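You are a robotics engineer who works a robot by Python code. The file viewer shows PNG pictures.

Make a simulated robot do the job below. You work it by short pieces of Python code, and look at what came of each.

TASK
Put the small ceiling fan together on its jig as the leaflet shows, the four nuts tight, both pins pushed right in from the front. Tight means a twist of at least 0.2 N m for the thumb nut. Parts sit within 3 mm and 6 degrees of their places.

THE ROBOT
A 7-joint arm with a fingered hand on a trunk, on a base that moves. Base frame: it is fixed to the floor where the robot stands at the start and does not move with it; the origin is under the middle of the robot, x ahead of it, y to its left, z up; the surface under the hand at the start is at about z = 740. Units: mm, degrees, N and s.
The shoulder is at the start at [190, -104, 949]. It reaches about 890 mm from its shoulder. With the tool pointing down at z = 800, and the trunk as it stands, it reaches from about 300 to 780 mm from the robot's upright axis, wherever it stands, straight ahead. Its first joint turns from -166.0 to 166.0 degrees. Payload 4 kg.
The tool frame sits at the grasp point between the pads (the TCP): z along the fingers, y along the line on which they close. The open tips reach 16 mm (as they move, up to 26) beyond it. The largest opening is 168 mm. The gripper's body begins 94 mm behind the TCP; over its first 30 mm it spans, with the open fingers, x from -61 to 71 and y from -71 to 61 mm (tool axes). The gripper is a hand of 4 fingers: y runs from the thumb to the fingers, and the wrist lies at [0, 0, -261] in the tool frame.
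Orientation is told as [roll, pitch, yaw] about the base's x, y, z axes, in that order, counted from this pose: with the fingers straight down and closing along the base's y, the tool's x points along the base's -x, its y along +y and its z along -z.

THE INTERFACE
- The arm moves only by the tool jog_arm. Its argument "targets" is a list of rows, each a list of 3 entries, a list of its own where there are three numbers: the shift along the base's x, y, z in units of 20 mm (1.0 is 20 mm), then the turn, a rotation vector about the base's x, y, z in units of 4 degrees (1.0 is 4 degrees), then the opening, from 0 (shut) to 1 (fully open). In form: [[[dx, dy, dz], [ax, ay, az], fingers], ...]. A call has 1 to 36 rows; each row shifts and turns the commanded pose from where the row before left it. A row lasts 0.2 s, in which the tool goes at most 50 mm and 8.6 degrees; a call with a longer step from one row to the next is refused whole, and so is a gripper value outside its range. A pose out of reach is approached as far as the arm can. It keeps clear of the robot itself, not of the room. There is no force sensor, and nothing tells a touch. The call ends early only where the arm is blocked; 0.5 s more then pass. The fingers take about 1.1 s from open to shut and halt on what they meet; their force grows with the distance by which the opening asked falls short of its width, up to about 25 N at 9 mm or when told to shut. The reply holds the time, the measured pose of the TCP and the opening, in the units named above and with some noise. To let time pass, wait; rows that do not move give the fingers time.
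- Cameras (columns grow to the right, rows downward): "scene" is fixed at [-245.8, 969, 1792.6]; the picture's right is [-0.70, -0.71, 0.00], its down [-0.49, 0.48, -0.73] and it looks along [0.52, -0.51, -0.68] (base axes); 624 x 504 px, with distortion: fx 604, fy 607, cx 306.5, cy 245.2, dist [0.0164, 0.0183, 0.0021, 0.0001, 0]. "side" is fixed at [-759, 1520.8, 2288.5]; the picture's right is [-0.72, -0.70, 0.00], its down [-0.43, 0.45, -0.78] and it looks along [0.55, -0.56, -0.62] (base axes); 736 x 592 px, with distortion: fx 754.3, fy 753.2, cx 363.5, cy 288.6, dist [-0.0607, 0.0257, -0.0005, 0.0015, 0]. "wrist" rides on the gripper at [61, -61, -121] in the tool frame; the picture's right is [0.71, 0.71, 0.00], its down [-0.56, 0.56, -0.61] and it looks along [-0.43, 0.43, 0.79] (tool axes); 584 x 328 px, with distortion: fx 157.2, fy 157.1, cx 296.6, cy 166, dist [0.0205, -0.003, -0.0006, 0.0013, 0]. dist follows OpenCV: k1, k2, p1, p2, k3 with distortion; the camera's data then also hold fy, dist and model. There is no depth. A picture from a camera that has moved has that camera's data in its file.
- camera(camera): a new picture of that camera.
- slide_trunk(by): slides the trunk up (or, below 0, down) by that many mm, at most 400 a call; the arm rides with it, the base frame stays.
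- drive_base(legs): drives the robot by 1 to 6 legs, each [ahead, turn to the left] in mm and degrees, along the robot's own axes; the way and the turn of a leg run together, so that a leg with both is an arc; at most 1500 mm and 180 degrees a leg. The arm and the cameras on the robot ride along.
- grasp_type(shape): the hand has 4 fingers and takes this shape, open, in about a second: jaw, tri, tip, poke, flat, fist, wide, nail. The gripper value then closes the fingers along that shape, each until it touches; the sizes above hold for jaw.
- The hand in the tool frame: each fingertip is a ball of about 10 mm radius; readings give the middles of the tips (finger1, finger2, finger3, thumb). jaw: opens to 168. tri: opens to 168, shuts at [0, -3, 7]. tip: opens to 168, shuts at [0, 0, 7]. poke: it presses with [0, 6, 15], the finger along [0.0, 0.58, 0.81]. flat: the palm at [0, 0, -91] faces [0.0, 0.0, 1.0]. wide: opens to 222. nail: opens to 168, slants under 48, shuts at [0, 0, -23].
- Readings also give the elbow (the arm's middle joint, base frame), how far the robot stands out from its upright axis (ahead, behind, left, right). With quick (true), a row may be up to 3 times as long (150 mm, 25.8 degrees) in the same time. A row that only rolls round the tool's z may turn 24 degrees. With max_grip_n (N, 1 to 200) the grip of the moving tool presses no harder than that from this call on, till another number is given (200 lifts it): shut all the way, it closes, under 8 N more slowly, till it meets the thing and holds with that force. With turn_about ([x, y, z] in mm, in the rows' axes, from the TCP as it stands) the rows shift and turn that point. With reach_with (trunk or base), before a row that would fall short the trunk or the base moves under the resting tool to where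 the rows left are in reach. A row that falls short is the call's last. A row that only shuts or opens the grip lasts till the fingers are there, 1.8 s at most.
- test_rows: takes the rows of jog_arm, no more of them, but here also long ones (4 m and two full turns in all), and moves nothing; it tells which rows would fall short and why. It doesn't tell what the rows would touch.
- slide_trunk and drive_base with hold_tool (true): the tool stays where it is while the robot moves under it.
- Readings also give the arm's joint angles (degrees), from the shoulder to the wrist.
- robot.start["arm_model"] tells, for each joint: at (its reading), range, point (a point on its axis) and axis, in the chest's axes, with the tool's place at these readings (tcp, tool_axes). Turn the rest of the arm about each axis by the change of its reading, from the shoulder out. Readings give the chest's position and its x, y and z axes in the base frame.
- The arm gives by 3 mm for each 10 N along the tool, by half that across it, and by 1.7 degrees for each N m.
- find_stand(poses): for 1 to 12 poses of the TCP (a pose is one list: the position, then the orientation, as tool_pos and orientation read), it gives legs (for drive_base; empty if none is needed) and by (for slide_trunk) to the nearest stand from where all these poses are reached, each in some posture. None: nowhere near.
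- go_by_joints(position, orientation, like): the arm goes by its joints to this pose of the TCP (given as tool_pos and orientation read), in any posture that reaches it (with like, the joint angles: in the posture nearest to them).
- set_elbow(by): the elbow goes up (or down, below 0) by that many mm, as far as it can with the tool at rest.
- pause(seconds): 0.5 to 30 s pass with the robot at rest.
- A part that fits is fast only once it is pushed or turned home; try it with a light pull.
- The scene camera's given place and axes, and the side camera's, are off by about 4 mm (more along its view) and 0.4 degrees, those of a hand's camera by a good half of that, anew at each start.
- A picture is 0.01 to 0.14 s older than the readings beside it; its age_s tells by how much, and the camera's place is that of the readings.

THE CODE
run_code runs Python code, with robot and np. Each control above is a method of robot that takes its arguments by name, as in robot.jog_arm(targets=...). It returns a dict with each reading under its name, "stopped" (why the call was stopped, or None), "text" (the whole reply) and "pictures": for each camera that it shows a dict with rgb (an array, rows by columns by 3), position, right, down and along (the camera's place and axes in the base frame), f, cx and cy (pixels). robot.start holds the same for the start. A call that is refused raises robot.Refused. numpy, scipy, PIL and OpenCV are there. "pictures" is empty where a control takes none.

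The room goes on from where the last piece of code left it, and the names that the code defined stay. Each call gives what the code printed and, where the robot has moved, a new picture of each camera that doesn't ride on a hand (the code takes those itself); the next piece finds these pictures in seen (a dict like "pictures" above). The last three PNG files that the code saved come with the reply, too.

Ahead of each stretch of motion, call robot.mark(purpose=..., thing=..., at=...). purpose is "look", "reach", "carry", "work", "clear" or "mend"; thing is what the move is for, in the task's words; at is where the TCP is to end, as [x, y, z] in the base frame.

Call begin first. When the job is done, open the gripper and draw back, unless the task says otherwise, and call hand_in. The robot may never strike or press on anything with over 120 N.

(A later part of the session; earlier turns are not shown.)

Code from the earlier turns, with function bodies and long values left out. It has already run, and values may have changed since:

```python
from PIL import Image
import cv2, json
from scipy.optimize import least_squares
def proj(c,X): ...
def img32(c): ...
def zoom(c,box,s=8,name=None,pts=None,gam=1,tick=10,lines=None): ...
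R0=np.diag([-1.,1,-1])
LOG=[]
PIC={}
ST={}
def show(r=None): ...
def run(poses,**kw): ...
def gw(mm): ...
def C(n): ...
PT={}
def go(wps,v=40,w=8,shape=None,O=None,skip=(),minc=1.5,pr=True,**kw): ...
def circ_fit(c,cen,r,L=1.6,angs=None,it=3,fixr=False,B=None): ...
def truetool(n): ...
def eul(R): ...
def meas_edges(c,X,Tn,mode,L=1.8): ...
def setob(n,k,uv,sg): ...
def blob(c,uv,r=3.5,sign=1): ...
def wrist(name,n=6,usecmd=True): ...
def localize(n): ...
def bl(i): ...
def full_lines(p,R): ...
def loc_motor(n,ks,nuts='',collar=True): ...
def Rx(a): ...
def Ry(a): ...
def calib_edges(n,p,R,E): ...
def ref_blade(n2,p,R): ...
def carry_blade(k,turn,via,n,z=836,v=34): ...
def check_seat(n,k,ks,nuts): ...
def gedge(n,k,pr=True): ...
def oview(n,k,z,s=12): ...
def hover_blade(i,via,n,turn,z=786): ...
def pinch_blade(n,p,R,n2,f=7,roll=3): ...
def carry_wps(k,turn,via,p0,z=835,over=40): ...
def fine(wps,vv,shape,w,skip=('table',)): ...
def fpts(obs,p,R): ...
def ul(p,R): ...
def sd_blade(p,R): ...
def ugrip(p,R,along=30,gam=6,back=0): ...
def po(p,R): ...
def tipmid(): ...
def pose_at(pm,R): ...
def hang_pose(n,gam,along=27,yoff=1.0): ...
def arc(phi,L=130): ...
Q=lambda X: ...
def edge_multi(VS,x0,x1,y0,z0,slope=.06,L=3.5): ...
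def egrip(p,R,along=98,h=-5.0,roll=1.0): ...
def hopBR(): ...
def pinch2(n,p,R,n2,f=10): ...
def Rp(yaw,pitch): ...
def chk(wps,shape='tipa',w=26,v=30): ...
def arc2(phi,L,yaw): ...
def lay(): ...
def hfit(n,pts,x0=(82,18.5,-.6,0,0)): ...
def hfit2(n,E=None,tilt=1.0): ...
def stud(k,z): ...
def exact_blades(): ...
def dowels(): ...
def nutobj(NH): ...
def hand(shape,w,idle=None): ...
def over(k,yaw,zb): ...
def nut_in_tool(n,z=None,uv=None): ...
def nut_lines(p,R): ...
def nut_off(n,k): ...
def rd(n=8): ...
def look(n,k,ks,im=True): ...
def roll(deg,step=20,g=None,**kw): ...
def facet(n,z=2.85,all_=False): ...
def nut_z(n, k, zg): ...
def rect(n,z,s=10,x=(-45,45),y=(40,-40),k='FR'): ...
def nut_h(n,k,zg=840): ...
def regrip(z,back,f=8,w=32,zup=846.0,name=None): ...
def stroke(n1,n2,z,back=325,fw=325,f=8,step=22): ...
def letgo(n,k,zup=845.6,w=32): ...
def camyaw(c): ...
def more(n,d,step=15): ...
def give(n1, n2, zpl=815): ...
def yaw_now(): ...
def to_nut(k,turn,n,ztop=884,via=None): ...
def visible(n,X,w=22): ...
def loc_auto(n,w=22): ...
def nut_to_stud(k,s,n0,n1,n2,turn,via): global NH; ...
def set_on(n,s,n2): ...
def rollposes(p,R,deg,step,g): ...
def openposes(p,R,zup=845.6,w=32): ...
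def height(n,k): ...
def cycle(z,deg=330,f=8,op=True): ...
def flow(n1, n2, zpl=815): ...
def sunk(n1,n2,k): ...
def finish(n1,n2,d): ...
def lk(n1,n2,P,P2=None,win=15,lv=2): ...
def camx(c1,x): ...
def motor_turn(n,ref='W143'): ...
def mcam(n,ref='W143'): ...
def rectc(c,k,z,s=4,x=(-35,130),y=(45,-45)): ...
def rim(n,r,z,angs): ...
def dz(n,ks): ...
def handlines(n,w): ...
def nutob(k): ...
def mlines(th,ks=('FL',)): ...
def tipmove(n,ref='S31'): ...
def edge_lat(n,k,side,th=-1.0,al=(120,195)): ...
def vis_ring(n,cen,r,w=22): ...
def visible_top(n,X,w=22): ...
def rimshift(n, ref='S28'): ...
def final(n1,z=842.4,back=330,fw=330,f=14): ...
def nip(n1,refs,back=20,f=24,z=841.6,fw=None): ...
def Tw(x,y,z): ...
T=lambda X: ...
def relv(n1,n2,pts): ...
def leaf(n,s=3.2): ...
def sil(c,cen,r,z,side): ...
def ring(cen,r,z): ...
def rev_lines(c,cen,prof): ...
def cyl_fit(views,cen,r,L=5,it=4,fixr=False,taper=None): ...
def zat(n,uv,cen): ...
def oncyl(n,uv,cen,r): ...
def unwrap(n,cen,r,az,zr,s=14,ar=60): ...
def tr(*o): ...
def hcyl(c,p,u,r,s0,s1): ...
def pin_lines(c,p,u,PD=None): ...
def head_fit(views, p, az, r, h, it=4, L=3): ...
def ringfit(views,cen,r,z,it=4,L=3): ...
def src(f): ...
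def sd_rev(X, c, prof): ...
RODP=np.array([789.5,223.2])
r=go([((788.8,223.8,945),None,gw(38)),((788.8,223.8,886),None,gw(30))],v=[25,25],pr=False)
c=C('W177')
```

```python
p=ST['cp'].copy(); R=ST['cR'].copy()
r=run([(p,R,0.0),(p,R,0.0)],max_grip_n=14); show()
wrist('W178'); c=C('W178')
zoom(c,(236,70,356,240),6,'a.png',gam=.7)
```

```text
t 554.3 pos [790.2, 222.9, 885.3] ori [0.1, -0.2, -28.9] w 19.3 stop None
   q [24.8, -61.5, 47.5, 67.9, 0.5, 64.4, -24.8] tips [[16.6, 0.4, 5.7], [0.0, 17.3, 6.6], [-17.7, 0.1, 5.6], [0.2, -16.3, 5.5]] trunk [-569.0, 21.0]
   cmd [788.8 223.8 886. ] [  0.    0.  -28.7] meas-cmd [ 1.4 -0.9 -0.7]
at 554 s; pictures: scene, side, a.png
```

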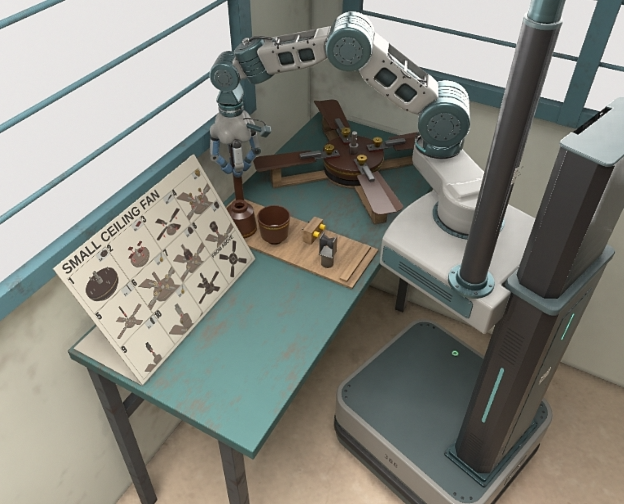

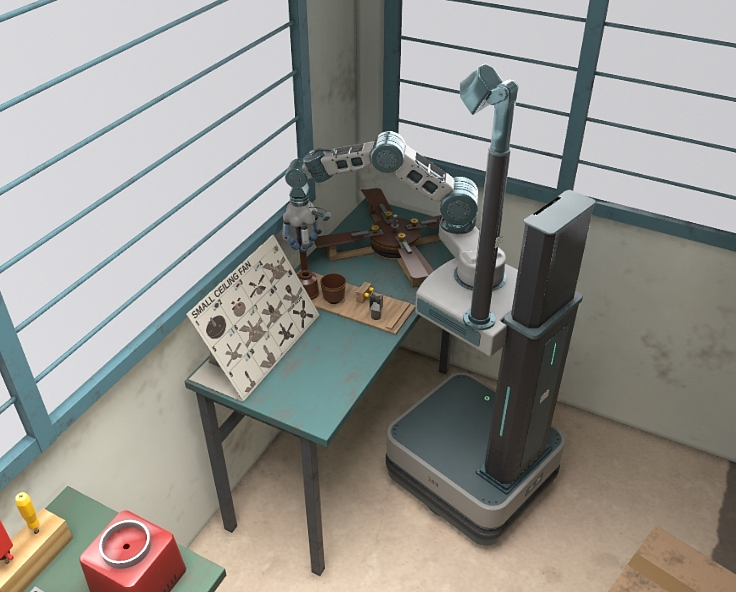

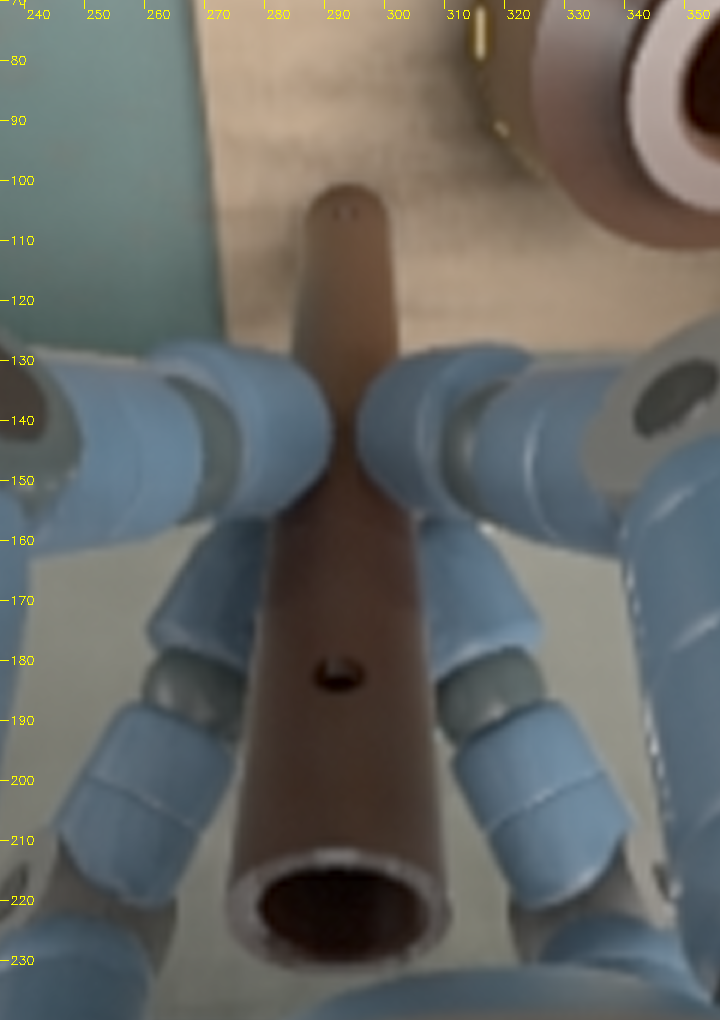

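```python
robot.mark(purpose='carry',thing='down rod',at=[698.4,-122.9,971.5])
ST['held']=16; ST['tobj']=np.array([[0,0,z,11.2] for z in np.r_[np.arange(-53,126,10),126]])
wp=[((788.8,223.8,915),None,None),((785,210,990),None,None),((765,140,1024),None,None),((710,-80,1028),None,None),((698.6,-122.6,1023),None,None)]
print(fine(wp,[20,35,35,35,25],'jaw',16,skip=('table','tray','rod')))
r=go(wp,v=[20,35,35,35,22])
wrist('W179'); c=C('W179')
zoom(c,(236,50,356,240),6,'a.png',gam=.7)
Image.fromarray(PIC['W179']['rgb']).resize((1168,656),Image.BICUBIC).save('b.png')
```

```text
{'frame': 15.3, 'bladeBL': 64.4, 'nBL': 52.3, 'shaft': 10.3}
t 558.0 pos [697.6, -124.6, 1024.7] ori [0.1, -0.2, -28.8] w 18.7 stop None
   q [63.8, -67.3, 13.5, 92.7, 0.2, 73.5, -57.7] tips [[16.6, 0.4, 5.7], [0.0, 17.3, 6.6], [-17.7, 0.1, 5.6], [0.2, -16.3, 5.5]] trunk [-569.0, 21.0]
   cmd [ 698.6 -122.6 1023. ] [  0.    0.  -28.7] meas-cmd [-1.  -2.   1.7]
at 558 s; pictures: scene, side, a.png, b.png
```

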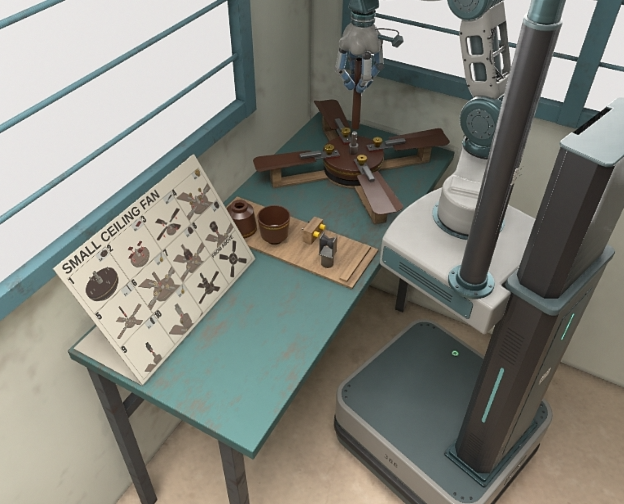

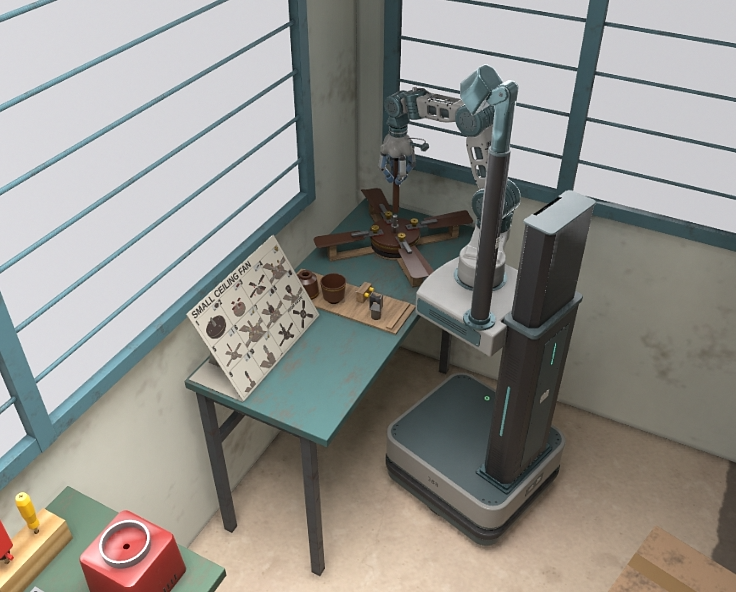

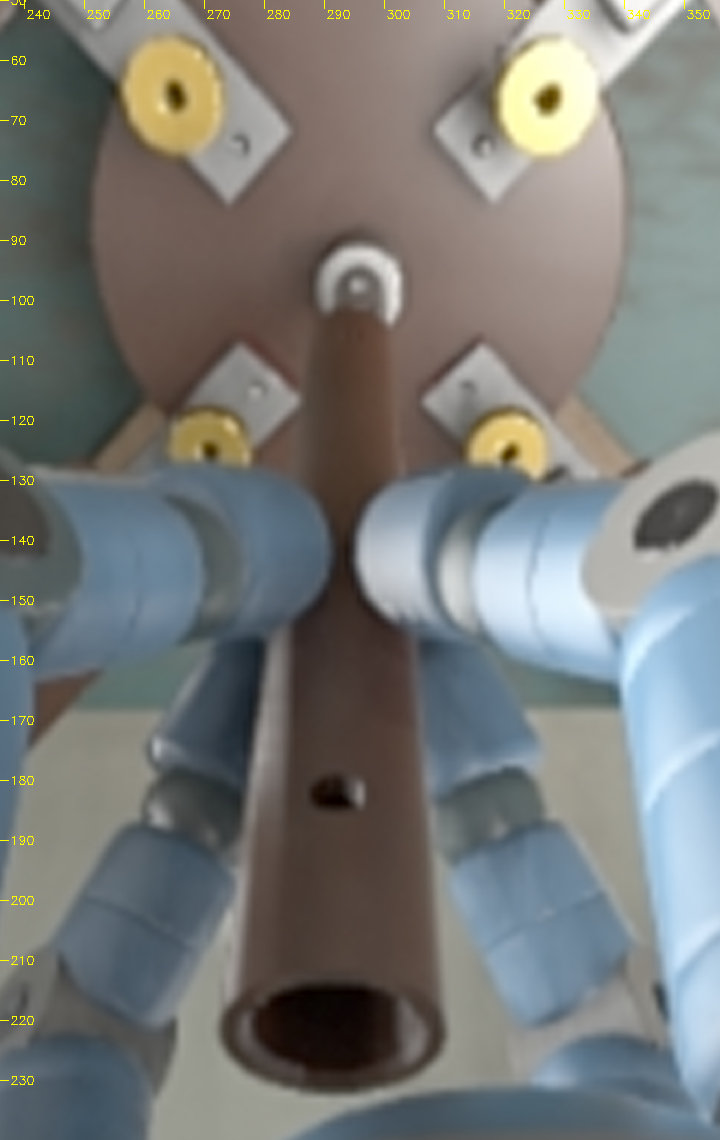

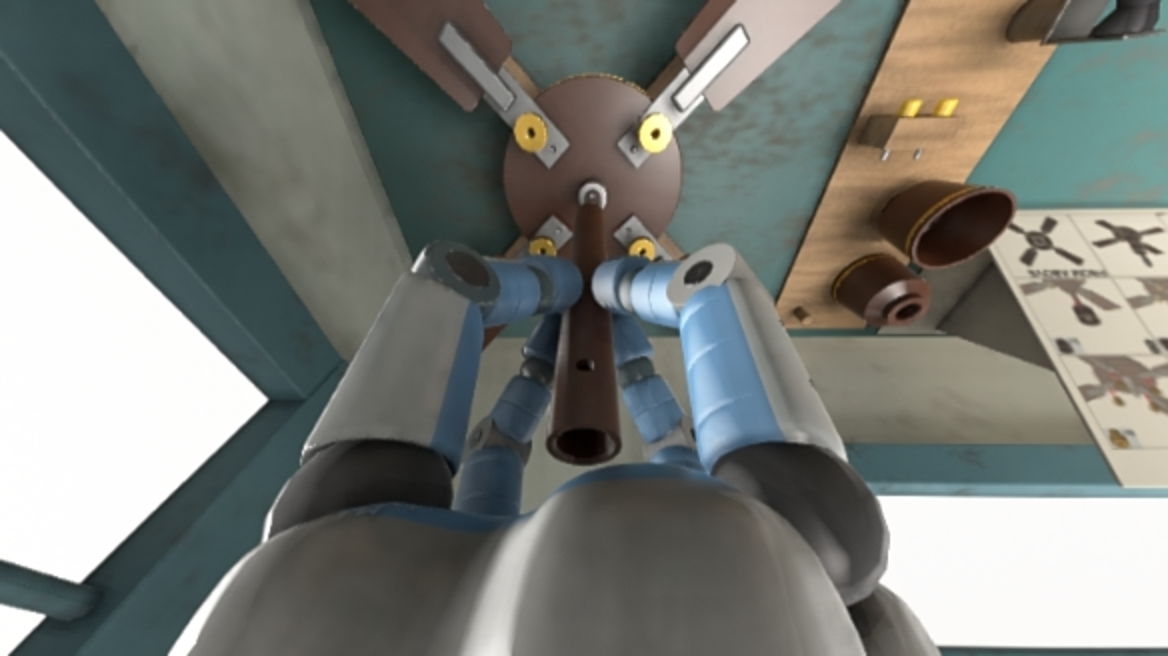

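```python
n='W179'; c=C(n)
for k in ['FR','FL','BL','BR']:
    uv=proj(c,PT['N'+k]); print(k,uv,proj(c,PT['d'+k]))
print(proj(c,PT['collar']))
a=zoom(c,(250,50,345,135),11,'a.png',gam=.8,pts=[PT[x+k] for x in 'Nd' for k in ['FR','FL','BL','BR']],lines=[ring(PT['collar'],13,834.4),ring(PT['collar'],8,873.5)]+[ring(PT['N'+k],13,837.9) for k in ['FR','FL','BL','BR']])
zoom(c,(280,85,310,130),24,'b.png',gam=.8)
```

```text
FR [264.77  66.66] [275.22  74.78]
FL [326.89  66.32] [316.5   74.58]
BL [320.89 125.25] [313.73 115.36]
BR [271.28 125.47] [278.4  115.51]
[295.95  98.76]
at 558 s; pictures: a.png, b.png
```

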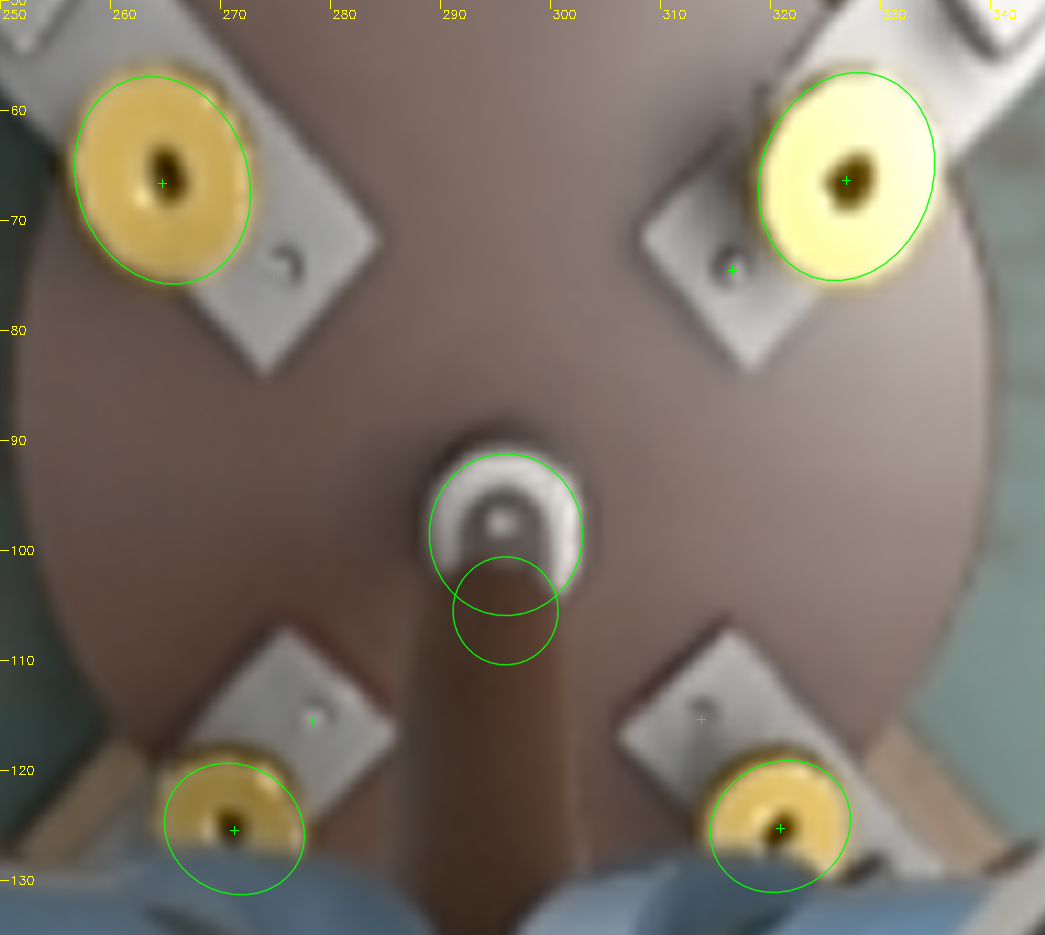

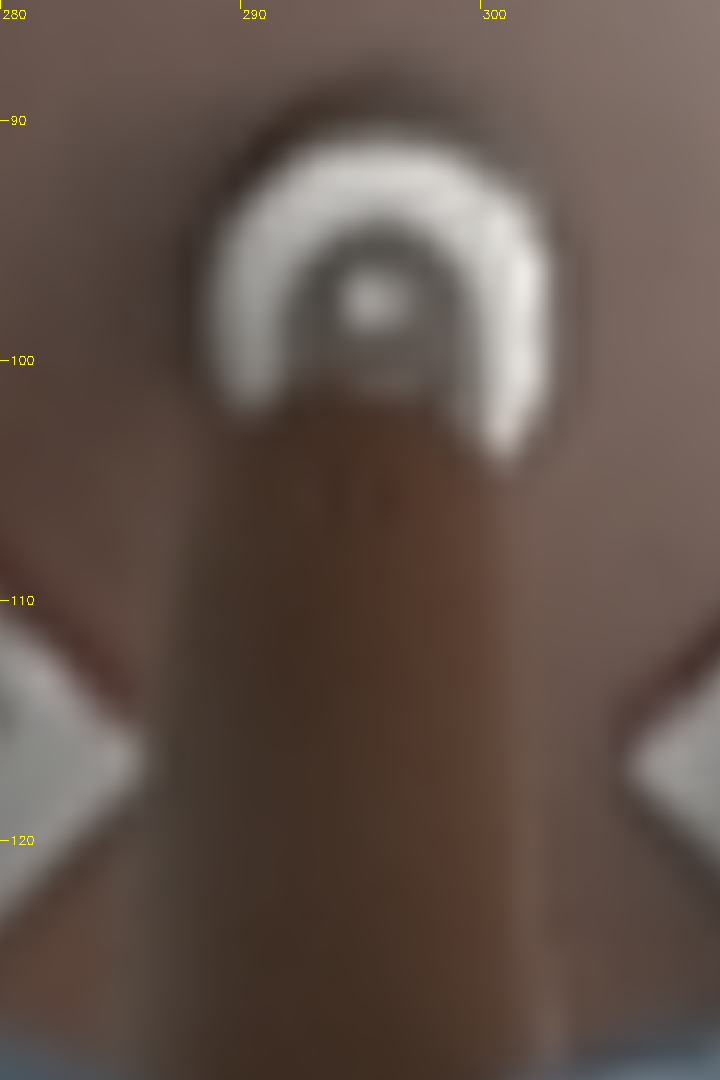

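```python
n='W179'; c=C(n)
for k in ['FR','FL']:
    a=circ_fit(c,PT['N'+k],13.0,L=2.5,angs=np.arange(0,360,15)); print(k,a[0]-PT['N'+k],a[1:]); setob(n,'N'+k,proj(c,a[0]),.2)
for k in ['BR','BL']:
    uv=blob(c,proj(c,PT['N'+k]),3,-1); print(k,uv-proj(c,PT['N'+k])); setob(n,'N'+k,uv,.3)
a=circ_fit(c,PT['collar'],13.05,L=2.5,angs=np.arange(196-100,196+101,10)); print('collar',a[0]-PT['collar'],a[1:]); setob(n,'collar',proj(c,a[0]),.15)
localize(n); print(truetool(n)[0],eul(truetool(n)[1]@R0.T))
def rodfit(n,b,t,ss,top=True,bot=True,it=4,L=2.5,r=11.1,Lr=200.7,prior=None):
    # b: centre of the lower end, t: centre of the top
    c=C(n); ax=(t-b)/np.linalg.norm(t-b); x=np.r_[b,ax[:2]/ax[2],r]
    def pts(x):
        a=np.r_[x[3:5],1]; a/=np.linalg.norm(a); d=c['position']-x[:3]; d=d-(d@a)*a; D=np.linalg.norm(d); d/=D; e=np.cross(a,d); X=[];Tn=[]; r=x[5]
        for s in ss:
            for sg in (1,-1): X.append(x[:3]+s*a+r*(d*r/D+sg*e*np.sqrt(1-(r/D)**2))); Tn.append(a)
        if bot:
            for th in np.radians(range(-70,71,14)): w=np.cos(th)*d+np.sin(th)*e; X.append(x[:3]+r*w); Tn.append(np.cross(a,w))
        if top:
            for th in np.radians(range(100,261,13)): w=np.cos(th)*d+np.sin(th)*e; X.append(x[:3]+Lr*a+r*w); Tn.append(np.cross(a,w))
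        return np.array(X),np.array(Tn)
    for i in range(it):
        X,Tn=pts(x); q,nn=meas_edges(c,X,Tn,['grad']*len(X),L if i<2 else 1.5)
        s=least_squares(lambda y:np.r_[((proj(c,pts(y)[0])-q)*nn).sum(1)/.3,(y[5]-r)/.05,prior(y) if prior else []],x,loss='soft_l1'); x=s.x
    a=np.r_[x[3:5],1]; a/=np.linalg.norm(a); print(n,'bottom',x[:3],'top',x[:3]+Lr*a,'r',round(x[5],2),'res',round(np.median(np.abs(s.fun))*.3,2)); return x[:3],a
def totool(n,X): p,R=truetool(n); return (np.array(X)-p)@R
for m in ['W177','W178']:
    b,a=rodfit(m,np.array([789,223.2,749.]),np.array([789,223.2,949.7]),[5,15,25,35,45,55,65,180,186,192,197],prior=lambda y:[(y[2]-749)/.3]); print('  tool',totool(m,b),totool(m,b+137*a),totool(m,b+200.7*a))
p,R=truetool(n)
b,a=rodfit(n,p+R@[0,0,137],p+R@[0,0,-63.7],[180,186,192,197],bot=False,prior=lambda y:list((totool(n,y[:3]+142*np.r_[y[3:5],1])-[0,0,-5])/[1,1,.3]))
print('  tool',totool(n,b),totool(n,b+137*a),totool(n,b+200.7*a))
```

```text
FR [-0.65  0.17  0.  ] (np.float64(13.219205900874123), np.float64(0.3502133198092821))
FL [-0.18  0.91  0.  ] (np.float64(13.119253639980718), np.float64(0.3213815616059482))
BR [-0.21 -0.16]
BL [-0.23  1.39]
collar [-0.56 -0.32  0.  ] (np.float64(12.802797153983214), np.float64(0.24480405866381277))
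W179 dp [ 0.25 -0.01 -0.03  0.01  0.02 -0.05] res [-0.1  0.2 -0.5 -0.3  0.2 -0.   0.3 -1.5  0.1  0.2] err [ 0.28 -2.17  2.32]
[ 698.88 -124.77 1025.32] [  0.08  -0.26 -28.75]
W177 bottom [788.79 222.55 748.84] top [786.85 221.81 949.53] r 11.07 res 0.14
  tool [  0.16  -1.1  137.07] [ 0.65 -2.13  0.08] [  0.88  -2.61 -63.62]
W178 bottom [789.05 222.48 749.15] top [790.2  223.86 949.84] r 11.12 res 0.11
  tool [  0.52  -1.86 136.23] [-0.2  -0.49 -0.76] [ -0.54   0.15 -64.45]
W179 bottom [ 690.54 -125.7   888.47] top [ 703.33 -123.84 1088.76] r 11.1 res 0.21
  tool [  7.49  -5.01 136.81] [-0.18  0.49  0.14] [ -3.74   3.05 -63.41]
at 558 s; pictures: none, as the robot has not moved
```

```python
def rod_lines(c,b,a,r=11.1,L=200.7):
    d=c['position']-b; d=d-(d@a)*a; D=np.linalg.norm(d); d/=D; e=np.cross(a,d); o=[]
    for s in (0,L): o.append(np.array([b+s*a+r*(np.cos(t)*d+np.sin(t)*e) for t in np.radians(range(0,361,10))]))
    for sg in (1,-1): w=r*(d*r/D+sg*e*np.sqrt(1-(r/D)**2)); o.append(np.array([b+s*a+w for s in np.linspace(0,L,12)]))
    return o
n='W179'; c=C(n); p,R=truetool(n)
b0=p+R@[0.52,-1.86,136.23]; t0=p+R@[-0.54,0.15,-64.45]; a0=(t0-b0)/np.linalg.norm(t0-b0)
print(b0,t0)
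A=zoom(c,(280,88,310,125),18,None,gam=.8,lines=rod_lines(c,b0,a0))
B=zoom(c,(265,198,320,235),18,None,gam=.7,lines=rod_lines(c,b0,a0))
c8=C('W178'); p8,R8=truetool('W178'); b8=p8+R8@[0.52,-1.86,136.23]; t8=p8+R8@[-0.54,0.15,-64.45]; a8=(t8-b8)/np.linalg.norm(t8-b8)
A2=zoom(c8,(280,88,310,125),18,None,gam=.8,lines=rod_lines(c8,b8,a8))
B2=zoom(c8,(265,198,320,235),18,None,gam=.7,lines=rod_lines(c8,b8,a8))
Image.fromarray(np.vstack([np.hstack([A,B]),np.hstack([A2,B2])])).save('a.png')
```

```text
[ 698.16 -126.29  889.09] [ 699.12 -124.83 1089.78]
at 558 s; pictures: a.png
```

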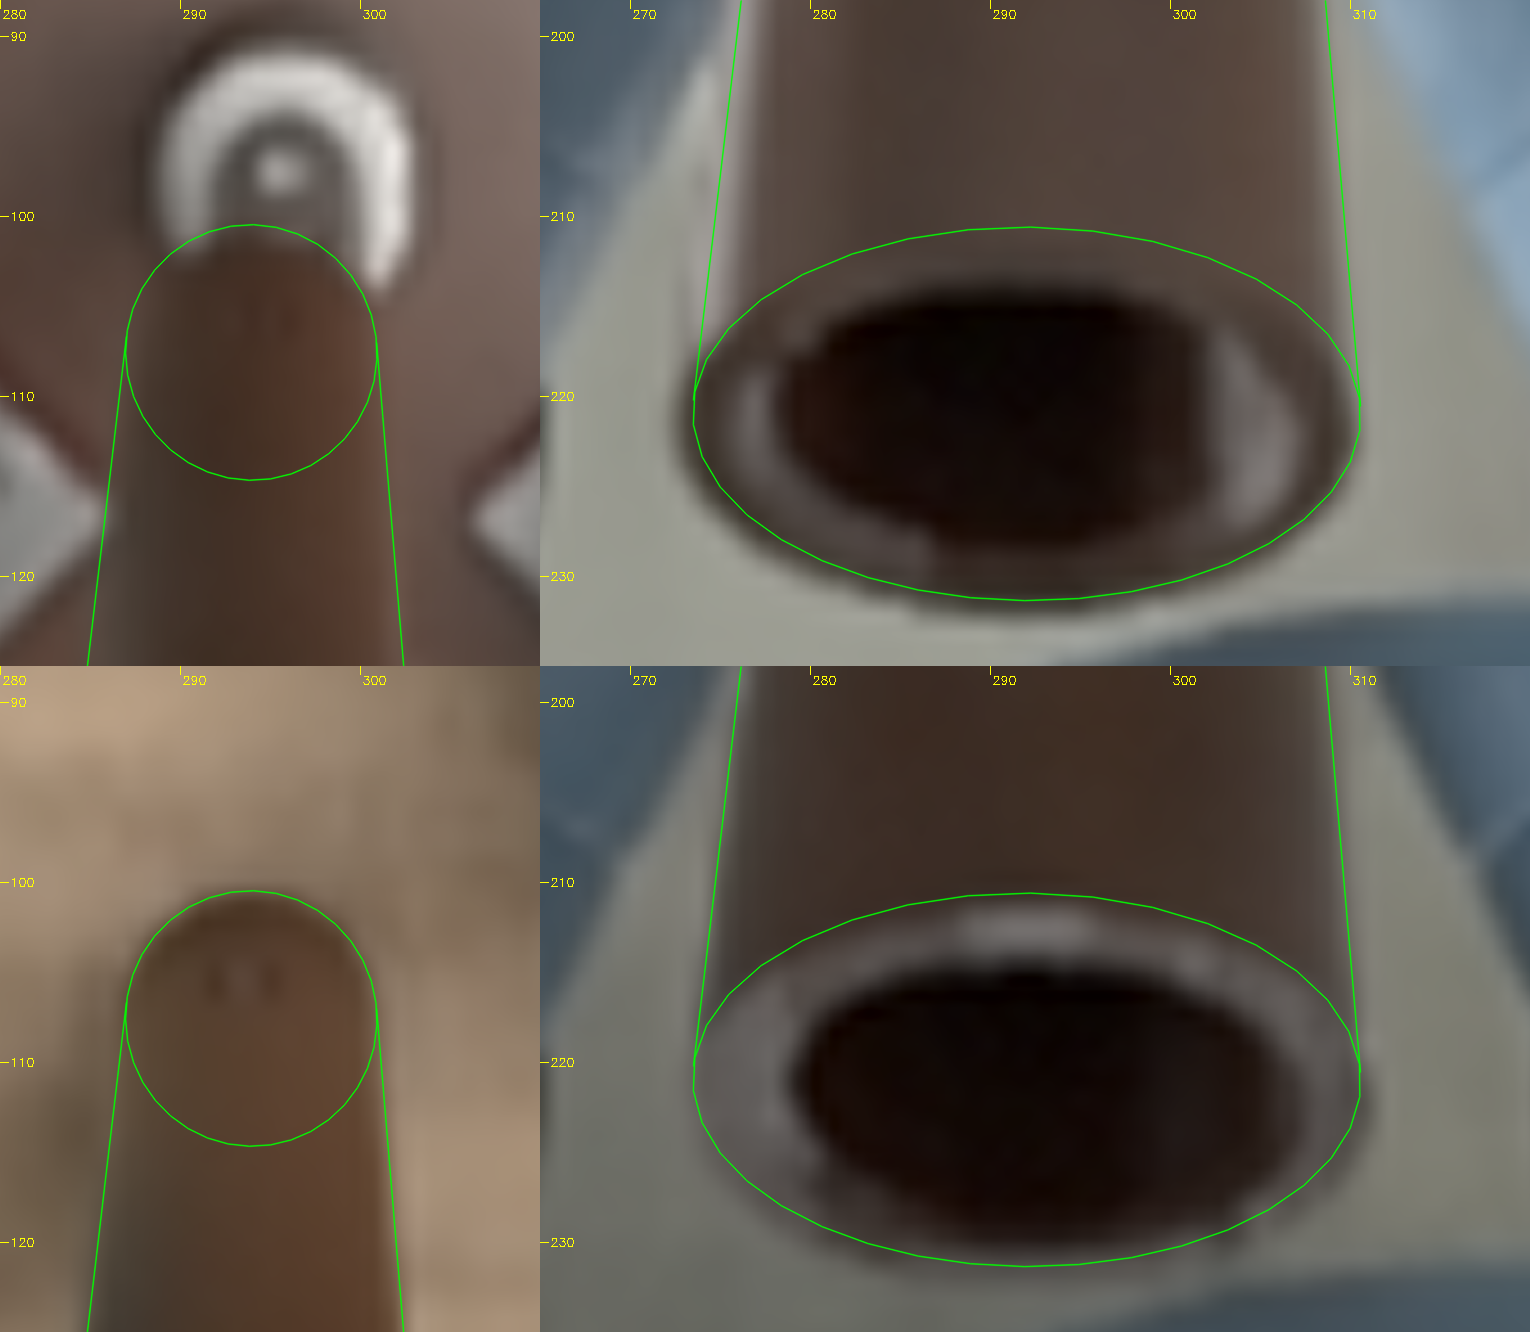

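```python
def rod_unwrap(n,b,a,s0,az=196.66,r=11.1,ar=50,hs=8,s=24,gam=.6):
    c=C(n); e1=np.array([1,0,0.])-a[0]*a; e1/=np.linalg.norm(e1); e2=np.cross(a,e1)
    A=np.radians(az+np.arange(-ar,ar,57.3/r/s)); Z=np.arange(s0+hs,s0-hs,-1/s); AA_,ZZ=np.meshgrid(A,Z)
    W=b+ZZ[...,None]*a+r*(np.cos(AA_)[...,None]*e1+np.sin(AA_)[...,None]*e2); uv=proj(c,W).astype(np.float32); im=cv2.remap(img32(c),uv[...,0],uv[...,1],cv2.INTER_CUBIC)
    im=(255*(np.clip(im,0,255)/255)**gam).astype(np.uint8).copy(); h,w=im.shape[:2]; cv2.circle(im,(w//2,h//2),int(3*s),(0,255,0),1); cv2.putText(im,n,(10,14),0,.5,(0,255,255),1); return im
b7,a7=rodfit('W177',np.array([789,223.2,749.]),np.array([789,223.2,949.7]),[5,15,25,35,45,55,65,180,186,192,197],prior=lambda y:[(y[2]-749)/.3])
# W179: slide the top sideways to match the silhouette
b9,a9=rodfit('W179',b0,t0,[172,178,184,190,196],bot=False,L=1.5,prior=lambda y:list((y[:3]-b0-[.4,.1,0])/[.2,.2,.2]))
ims=[rod_unwrap('W177',b7,a7,178),rod_unwrap('W178',b8,a8,178),rod_unwrap('W179',b9,a9,178)]
Image.fromarray(np.hstack(ims)).save('a.png')
zoom(C('W179'),(268,165,318,235),14,'b.png',gam=.7,lines=rod_lines(C('W179'),b9,a9))
```

```text
W177 bottom [788.79 222.55 748.84] top [786.85 221.81 949.53] r 11.07 res 0.14
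W179 bottom [ 698.55 -126.18  888.98] top [ 700.89 -124.43 1089.65] r 11.07 res 0.16
at 558 s; pictures: a.png, b.png
```

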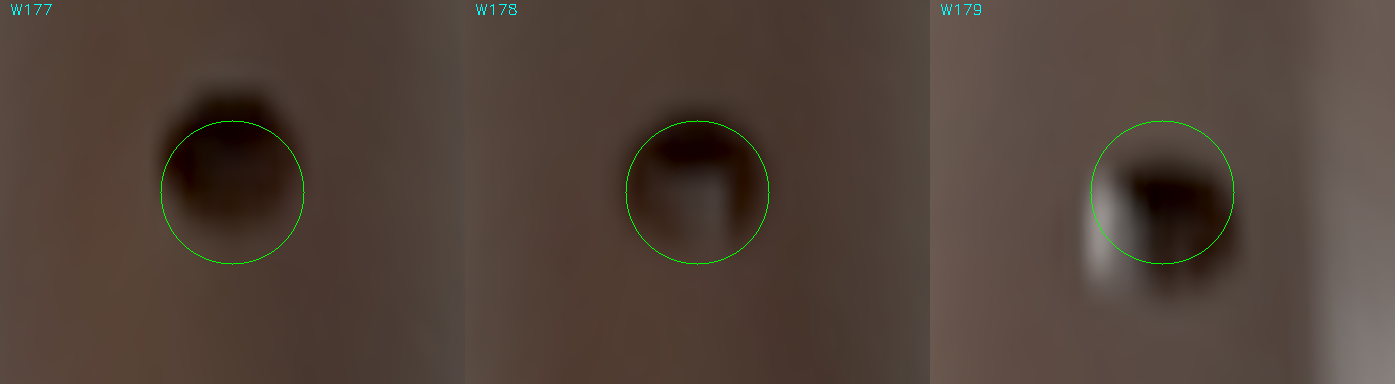

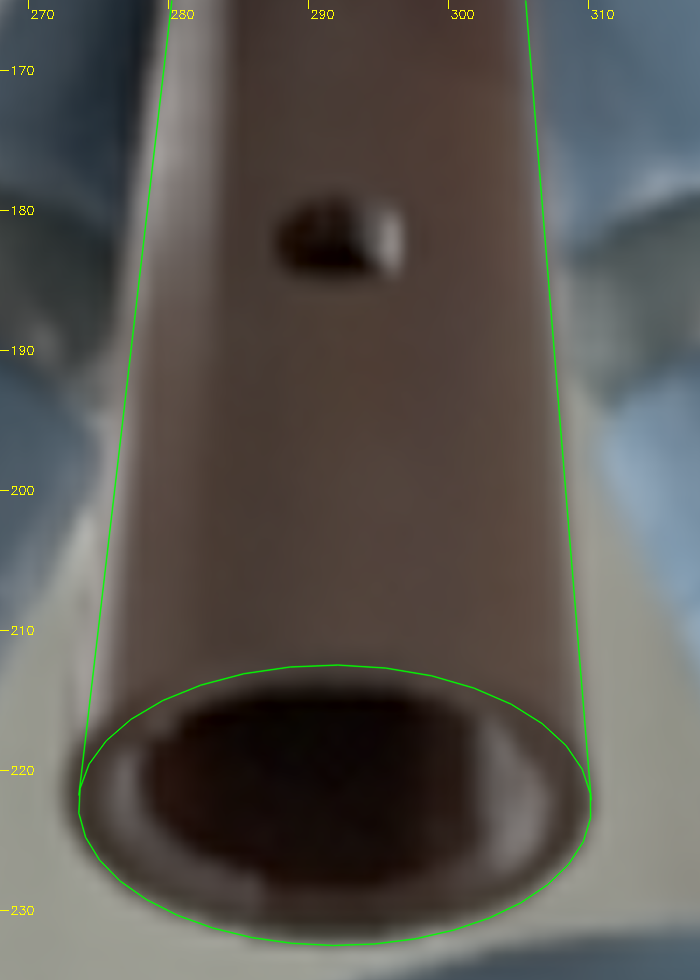

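```python
r=go([((698.6,-119.9,1012.5),-0.4,None)],v=6,pr=True)
wrist('W180'); n='W180'
def loc_top(n,ks=('FR','FL'),col=True):
    c=C(n)
    for k in ks:
        a=circ_fit(c,PT['N'+k],13.0,L=2.5,angs=np.arange(0,360,15)); setob(n,'N'+k,proj(c,a[0]),.2)
    if col:
        a=circ_fit(c,PT['collar'],13.05,L=2.5,angs=np.arange(196-90,196+91,10)); setob(n,'collar',proj(c,a[0]),.15)
    localize(n); print(truetool(n)[0],eul(truetool(n)[1]@R0.T))
loc_top(n); c=C(n); p,R=truetool(n)
bT=totool('W179',b9); aT=a9@truetool('W179')[1]
b=p+R@bT; a=R@aT; print('rod bottom',b,'axis',a,'off',b-PT['shaftTop'])
A=zoom(c,(280,88,310,125),24,None,gam=.8,lines=rod_lines(c,b,a)+[ring(PT['collar'],13,834.4)])
B=zoom(c,(280,88,310,125),24,None,gam=.8)
Image.fromarray(np.hstack([A,B])).save('a.png')
```

```text
t 559.1 pos [698.7, -120.3, 1014.5] ori [0.0, -0.3, -29.4] w 18.5 stop None
   q [63.6, -67.8, 14.1, 94.1, 0.3, 71.7, -56.7] tips [[16.6, 0.4, 5.7], [0.0, 17.3, 6.6], [-17.7, 0.1, 5.6], [0.2, -16.3, 5.5]] trunk [-569.0, 21.0]
   cmd [ 698.6 -119.9 1012.5] [  0.    0.  -29.1] meas-cmd [ 0.1 -0.4  2. ]
W180 dp [ 0.2  -0.32  0.    0.02  0.02 -0.03] res [-0.1  0.4 -0.2 -0.4  0.1  0. ] err [ 0.56 -0.85  1.04]
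[ 699.16 -120.75 1013.54] [ -0.03  -0.29 -29.29]
rod bottom [ 698.75 -122.42  877.2 ] axis [0.01 0.01 1.  ] off [0.3  0.53 2.57]
at 559 s; pictures: scene, side, a.png
```

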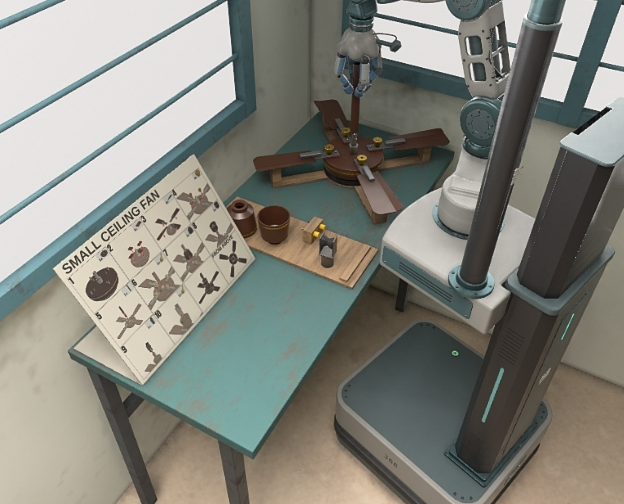

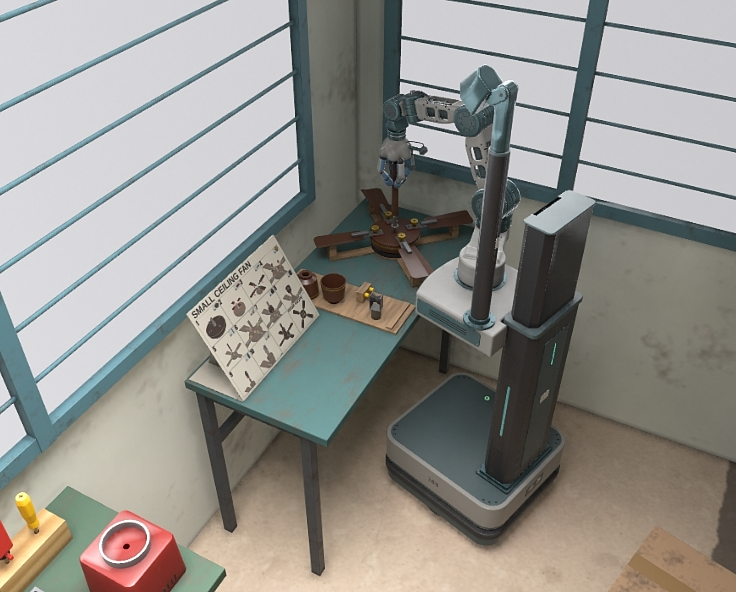

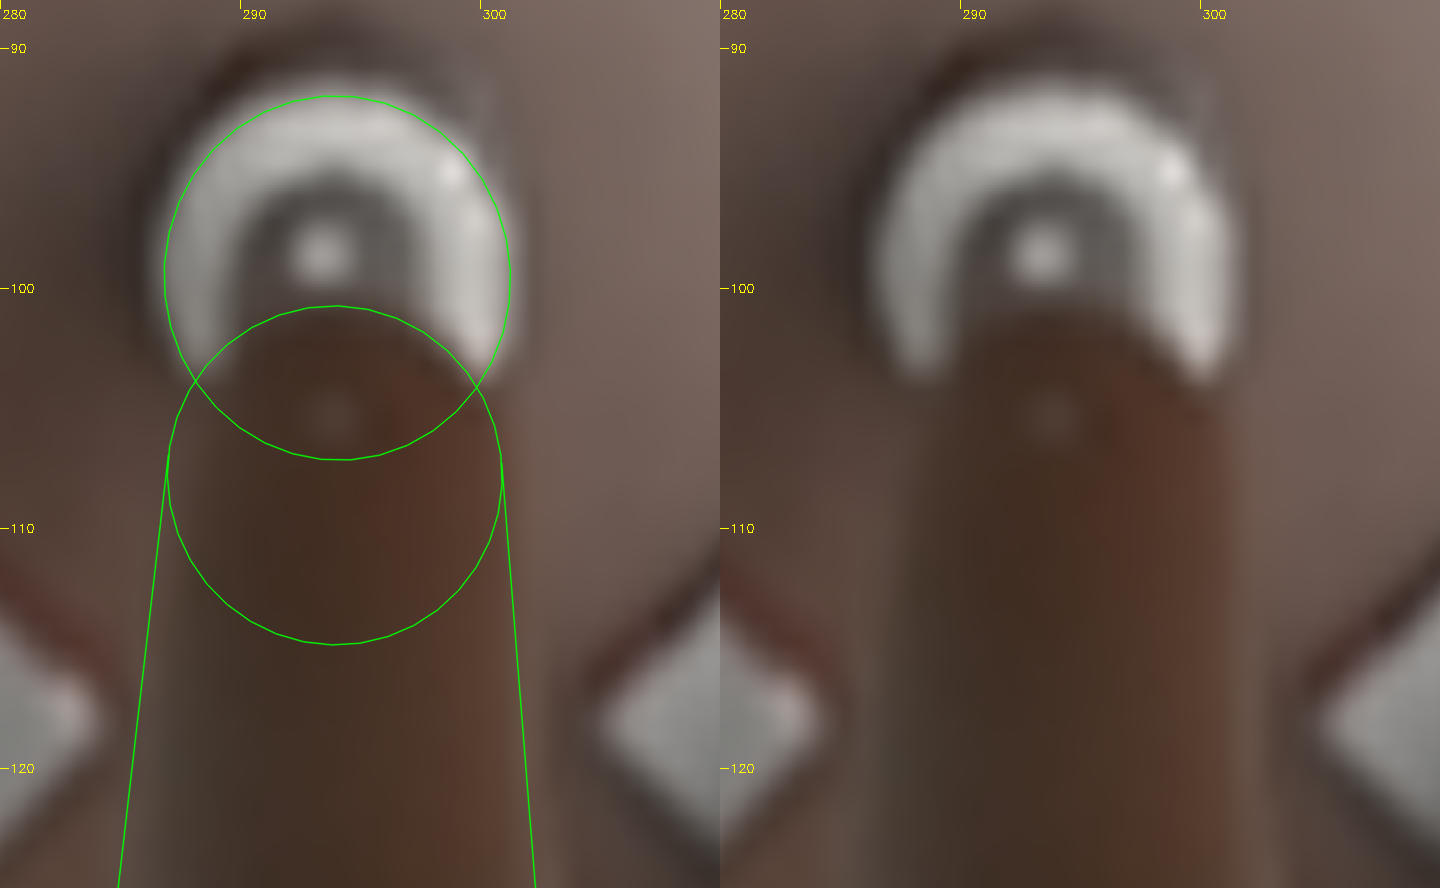

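```python
r=go([((698.3,-120.4,1008),None,None),((698.2,-120.8,996),None,None)],v=[4,6])
dz=ST['p'][2]-ST['cp'][2]
if dz<3.2:
    r=go([((698.0,-121.6,976),None,None),((698.0,-121.7,968.5),None,None)],v=[9,4])
wrist('W181'); n='W181'; loc_top(n,col=False); c=C(n); p,R=truetool(n)
b=p+R@bT; a=R@aT; print('rod bottom',b,'axis',a)
A=zoom(c,(280,88,310,125),24,None,gam=.8,lines=rod_lines(c,b,a)+[ring(PT['collar'],13,834.4)])
B=zoom(c,(265,165,320,240),12,None,gam=.7,lines=rod_lines(c,b,a))
Image.fromarray(np.hstack([A,B[:A.shape[0]]])).save('a.png')
zoom(c,(236,40,356,240),5,'b.png',gam=.7)
```

```text
t 560.5 pos [697.8, -121.9, 997.1] ori [0.0, -0.3, -29.4] w 17.9 stop None
   q [64.2, -68.3, 15.0, 96.3, 0.3, 68.5, -56.7] tips [[15.0, 0.0, 6.2], [0.3, 16.3, 5.4], [-15.7, -0.4, 6.0], [0.3, -15.2, 4.4]] trunk [-569.0, 21.0]
   cmd [ 698.2 -120.8  996. ] [  0.    0.  -29.1] meas-cmd [-0.4 -1.1  1.1]
t 562.2 pos [697.8, -122.1, 970.0] ori [0.0, -0.3, -29.4] w 17.8 stop None
   q [64.6, -68.8, 17.0, 99.1, 0.2, 63.7, -56.5] tips [[14.1, 0.1, 5.5], [-0.5, 14.0, 5.8], [-14.6, 0.0, 5.6], [-0.1, -14.8, 5.1]] trunk [-569.0, 21.0]
   cmd [ 698.  -121.7  968.5] [  0.    0.  -29.1] meas-cmd [-0.2 -0.4  1.5]
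W181 dp [ 0.25 -0.31  0.11  0.02  0.02 -0.02] res [-0.1  0.6  0.  -0.2] err [ 0.35 -0.26  0.82]
[ 698.35 -121.96  969.32] [ -0.    -0.28 -29.37]
rod bottom [ 697.96 -123.56  832.97] axis [0.01 0.01 1.  ]
at 562 s; pictures: scene, side, a.png, b.png
```

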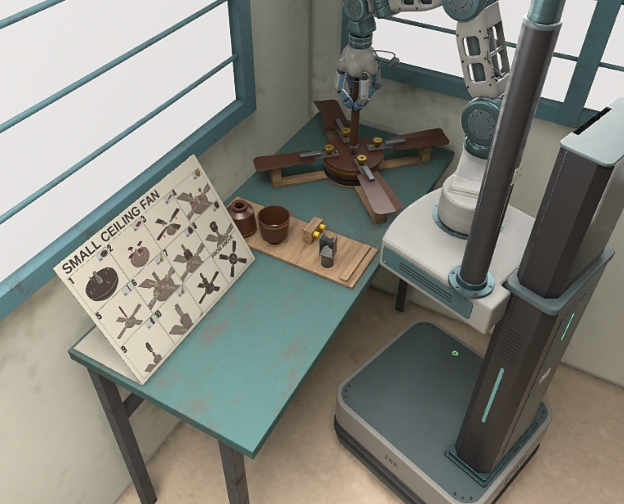

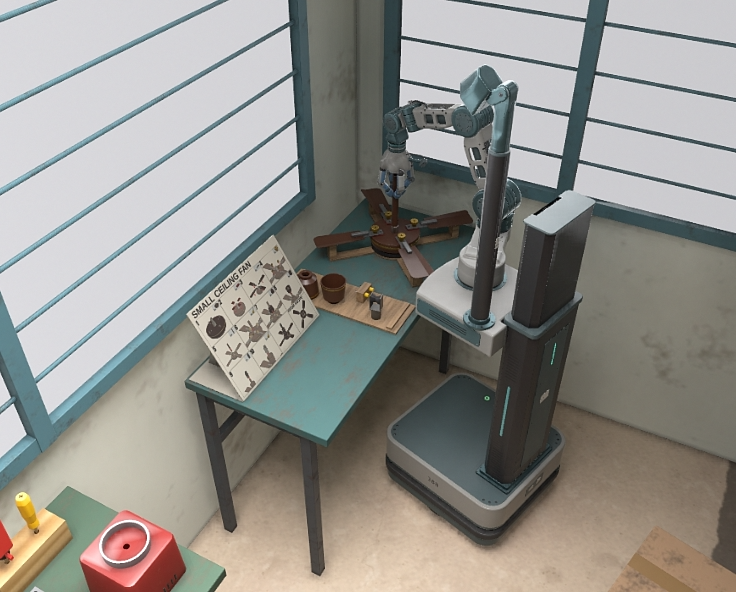

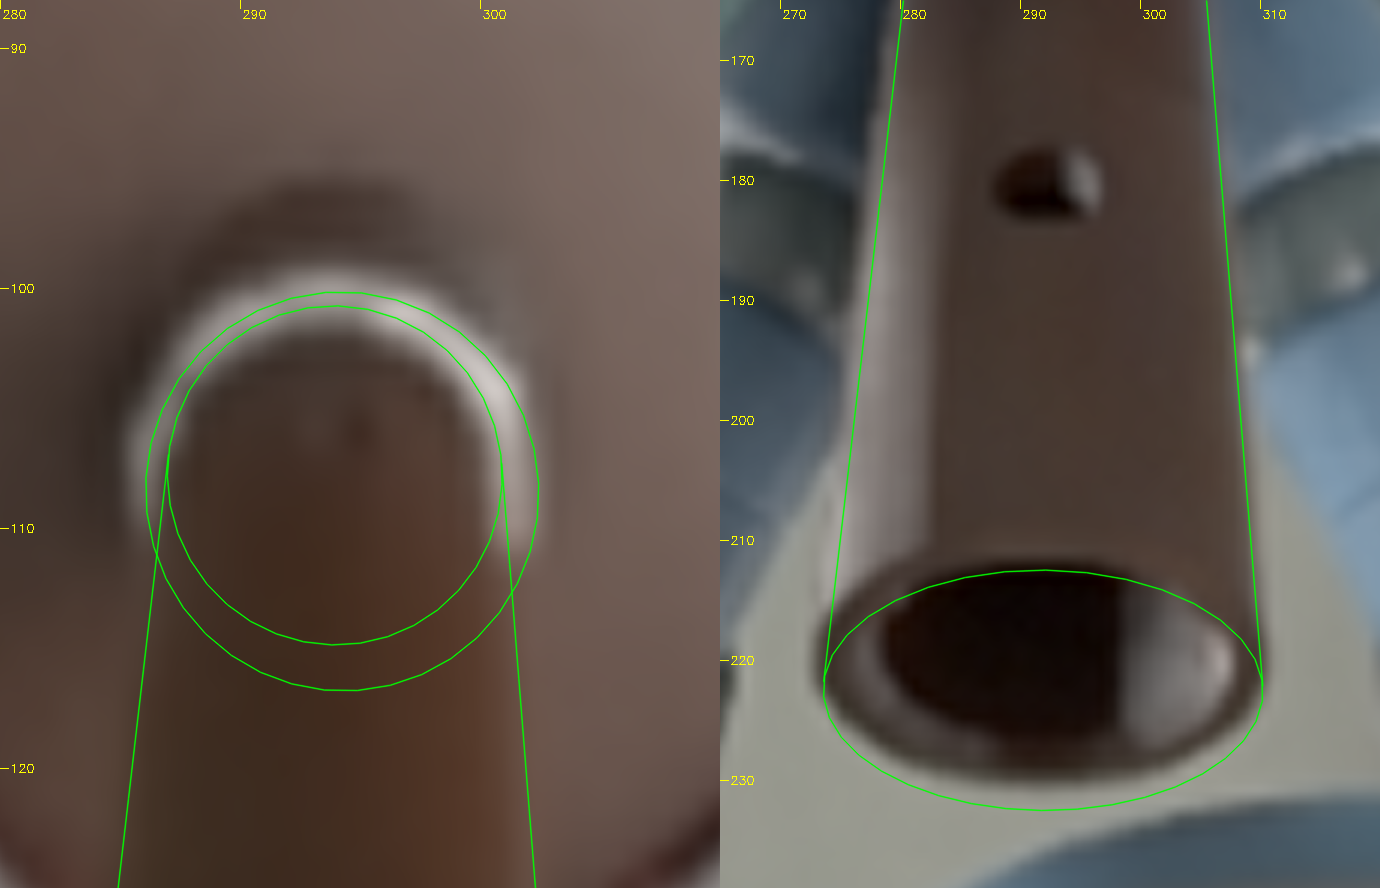

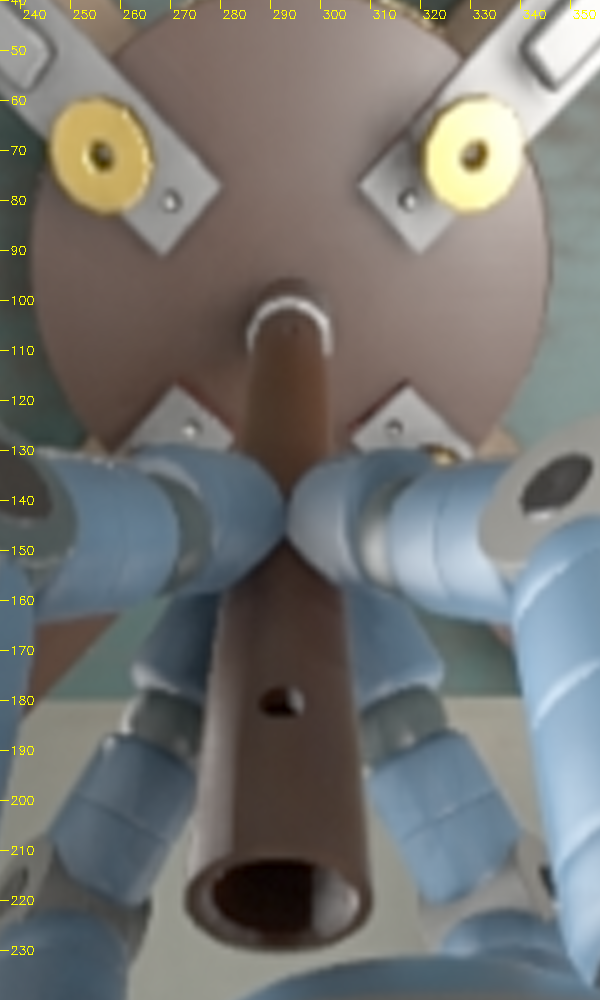

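```python
robot.mark(purpose='work',thing='down rod',at=[698.4,-122.5,968])
r=go([((698.1,-122.2,965.0),None,None)],v=2)
wrist('W182'); n='W182'; loc_top(n,col=False); c=C(n); p,R=truetool(n)
b=np.r_[PT['collar'][:2],834.5]; a=np.array([0,0,1.])
A=zoom(c,(280,88,310,125),24,None,gam=.8,lines=rod_lines(c,b,a)+[ring(PT['collar'],13,834.4)])
B=zoom(c,(265,165,320,240),12,None,gam=.7,lines=rod_lines(c,b,a))
Image.fromarray(np.hstack([A,B[:A.shape[0]]])).save('a.png')
print(give('W181','W182'))
```

```text
t 562.8 pos [698.7, -123.3, 970.3] ori [0.1, -0.4, -29.4] w 18.4 stop None
   q [64.6, -68.8, 17.1, 99.2, 0.2, 63.4, -56.6] tips [[14.1, 0.1, 5.5], [-0.5, 14.0, 5.8], [-14.6, 0.0, 5.6], [-0.1, -14.8, 5.1]] trunk [-569.0, 21.0]
   cmd [ 698.1 -122.2  965. ] [  0.    0.  -29.1] meas-cmd [ 0.6 -1.1  5.3]
W182 dp [ 0.09  0.53 -0.09 -0.02  0.01 -0.03] res [ 0.1  0.7 -0.  -0.3] err [ 0.48 -0.29  4.78]
[ 698.58 -122.49  969.78] [  0.13  -0.36 -29.4 ]
(array([ 0.02, -0.08, -0.02,  0.52, -0.38, -0.91]), 108)
at 563 s; pictures: scene, side, a.png
```

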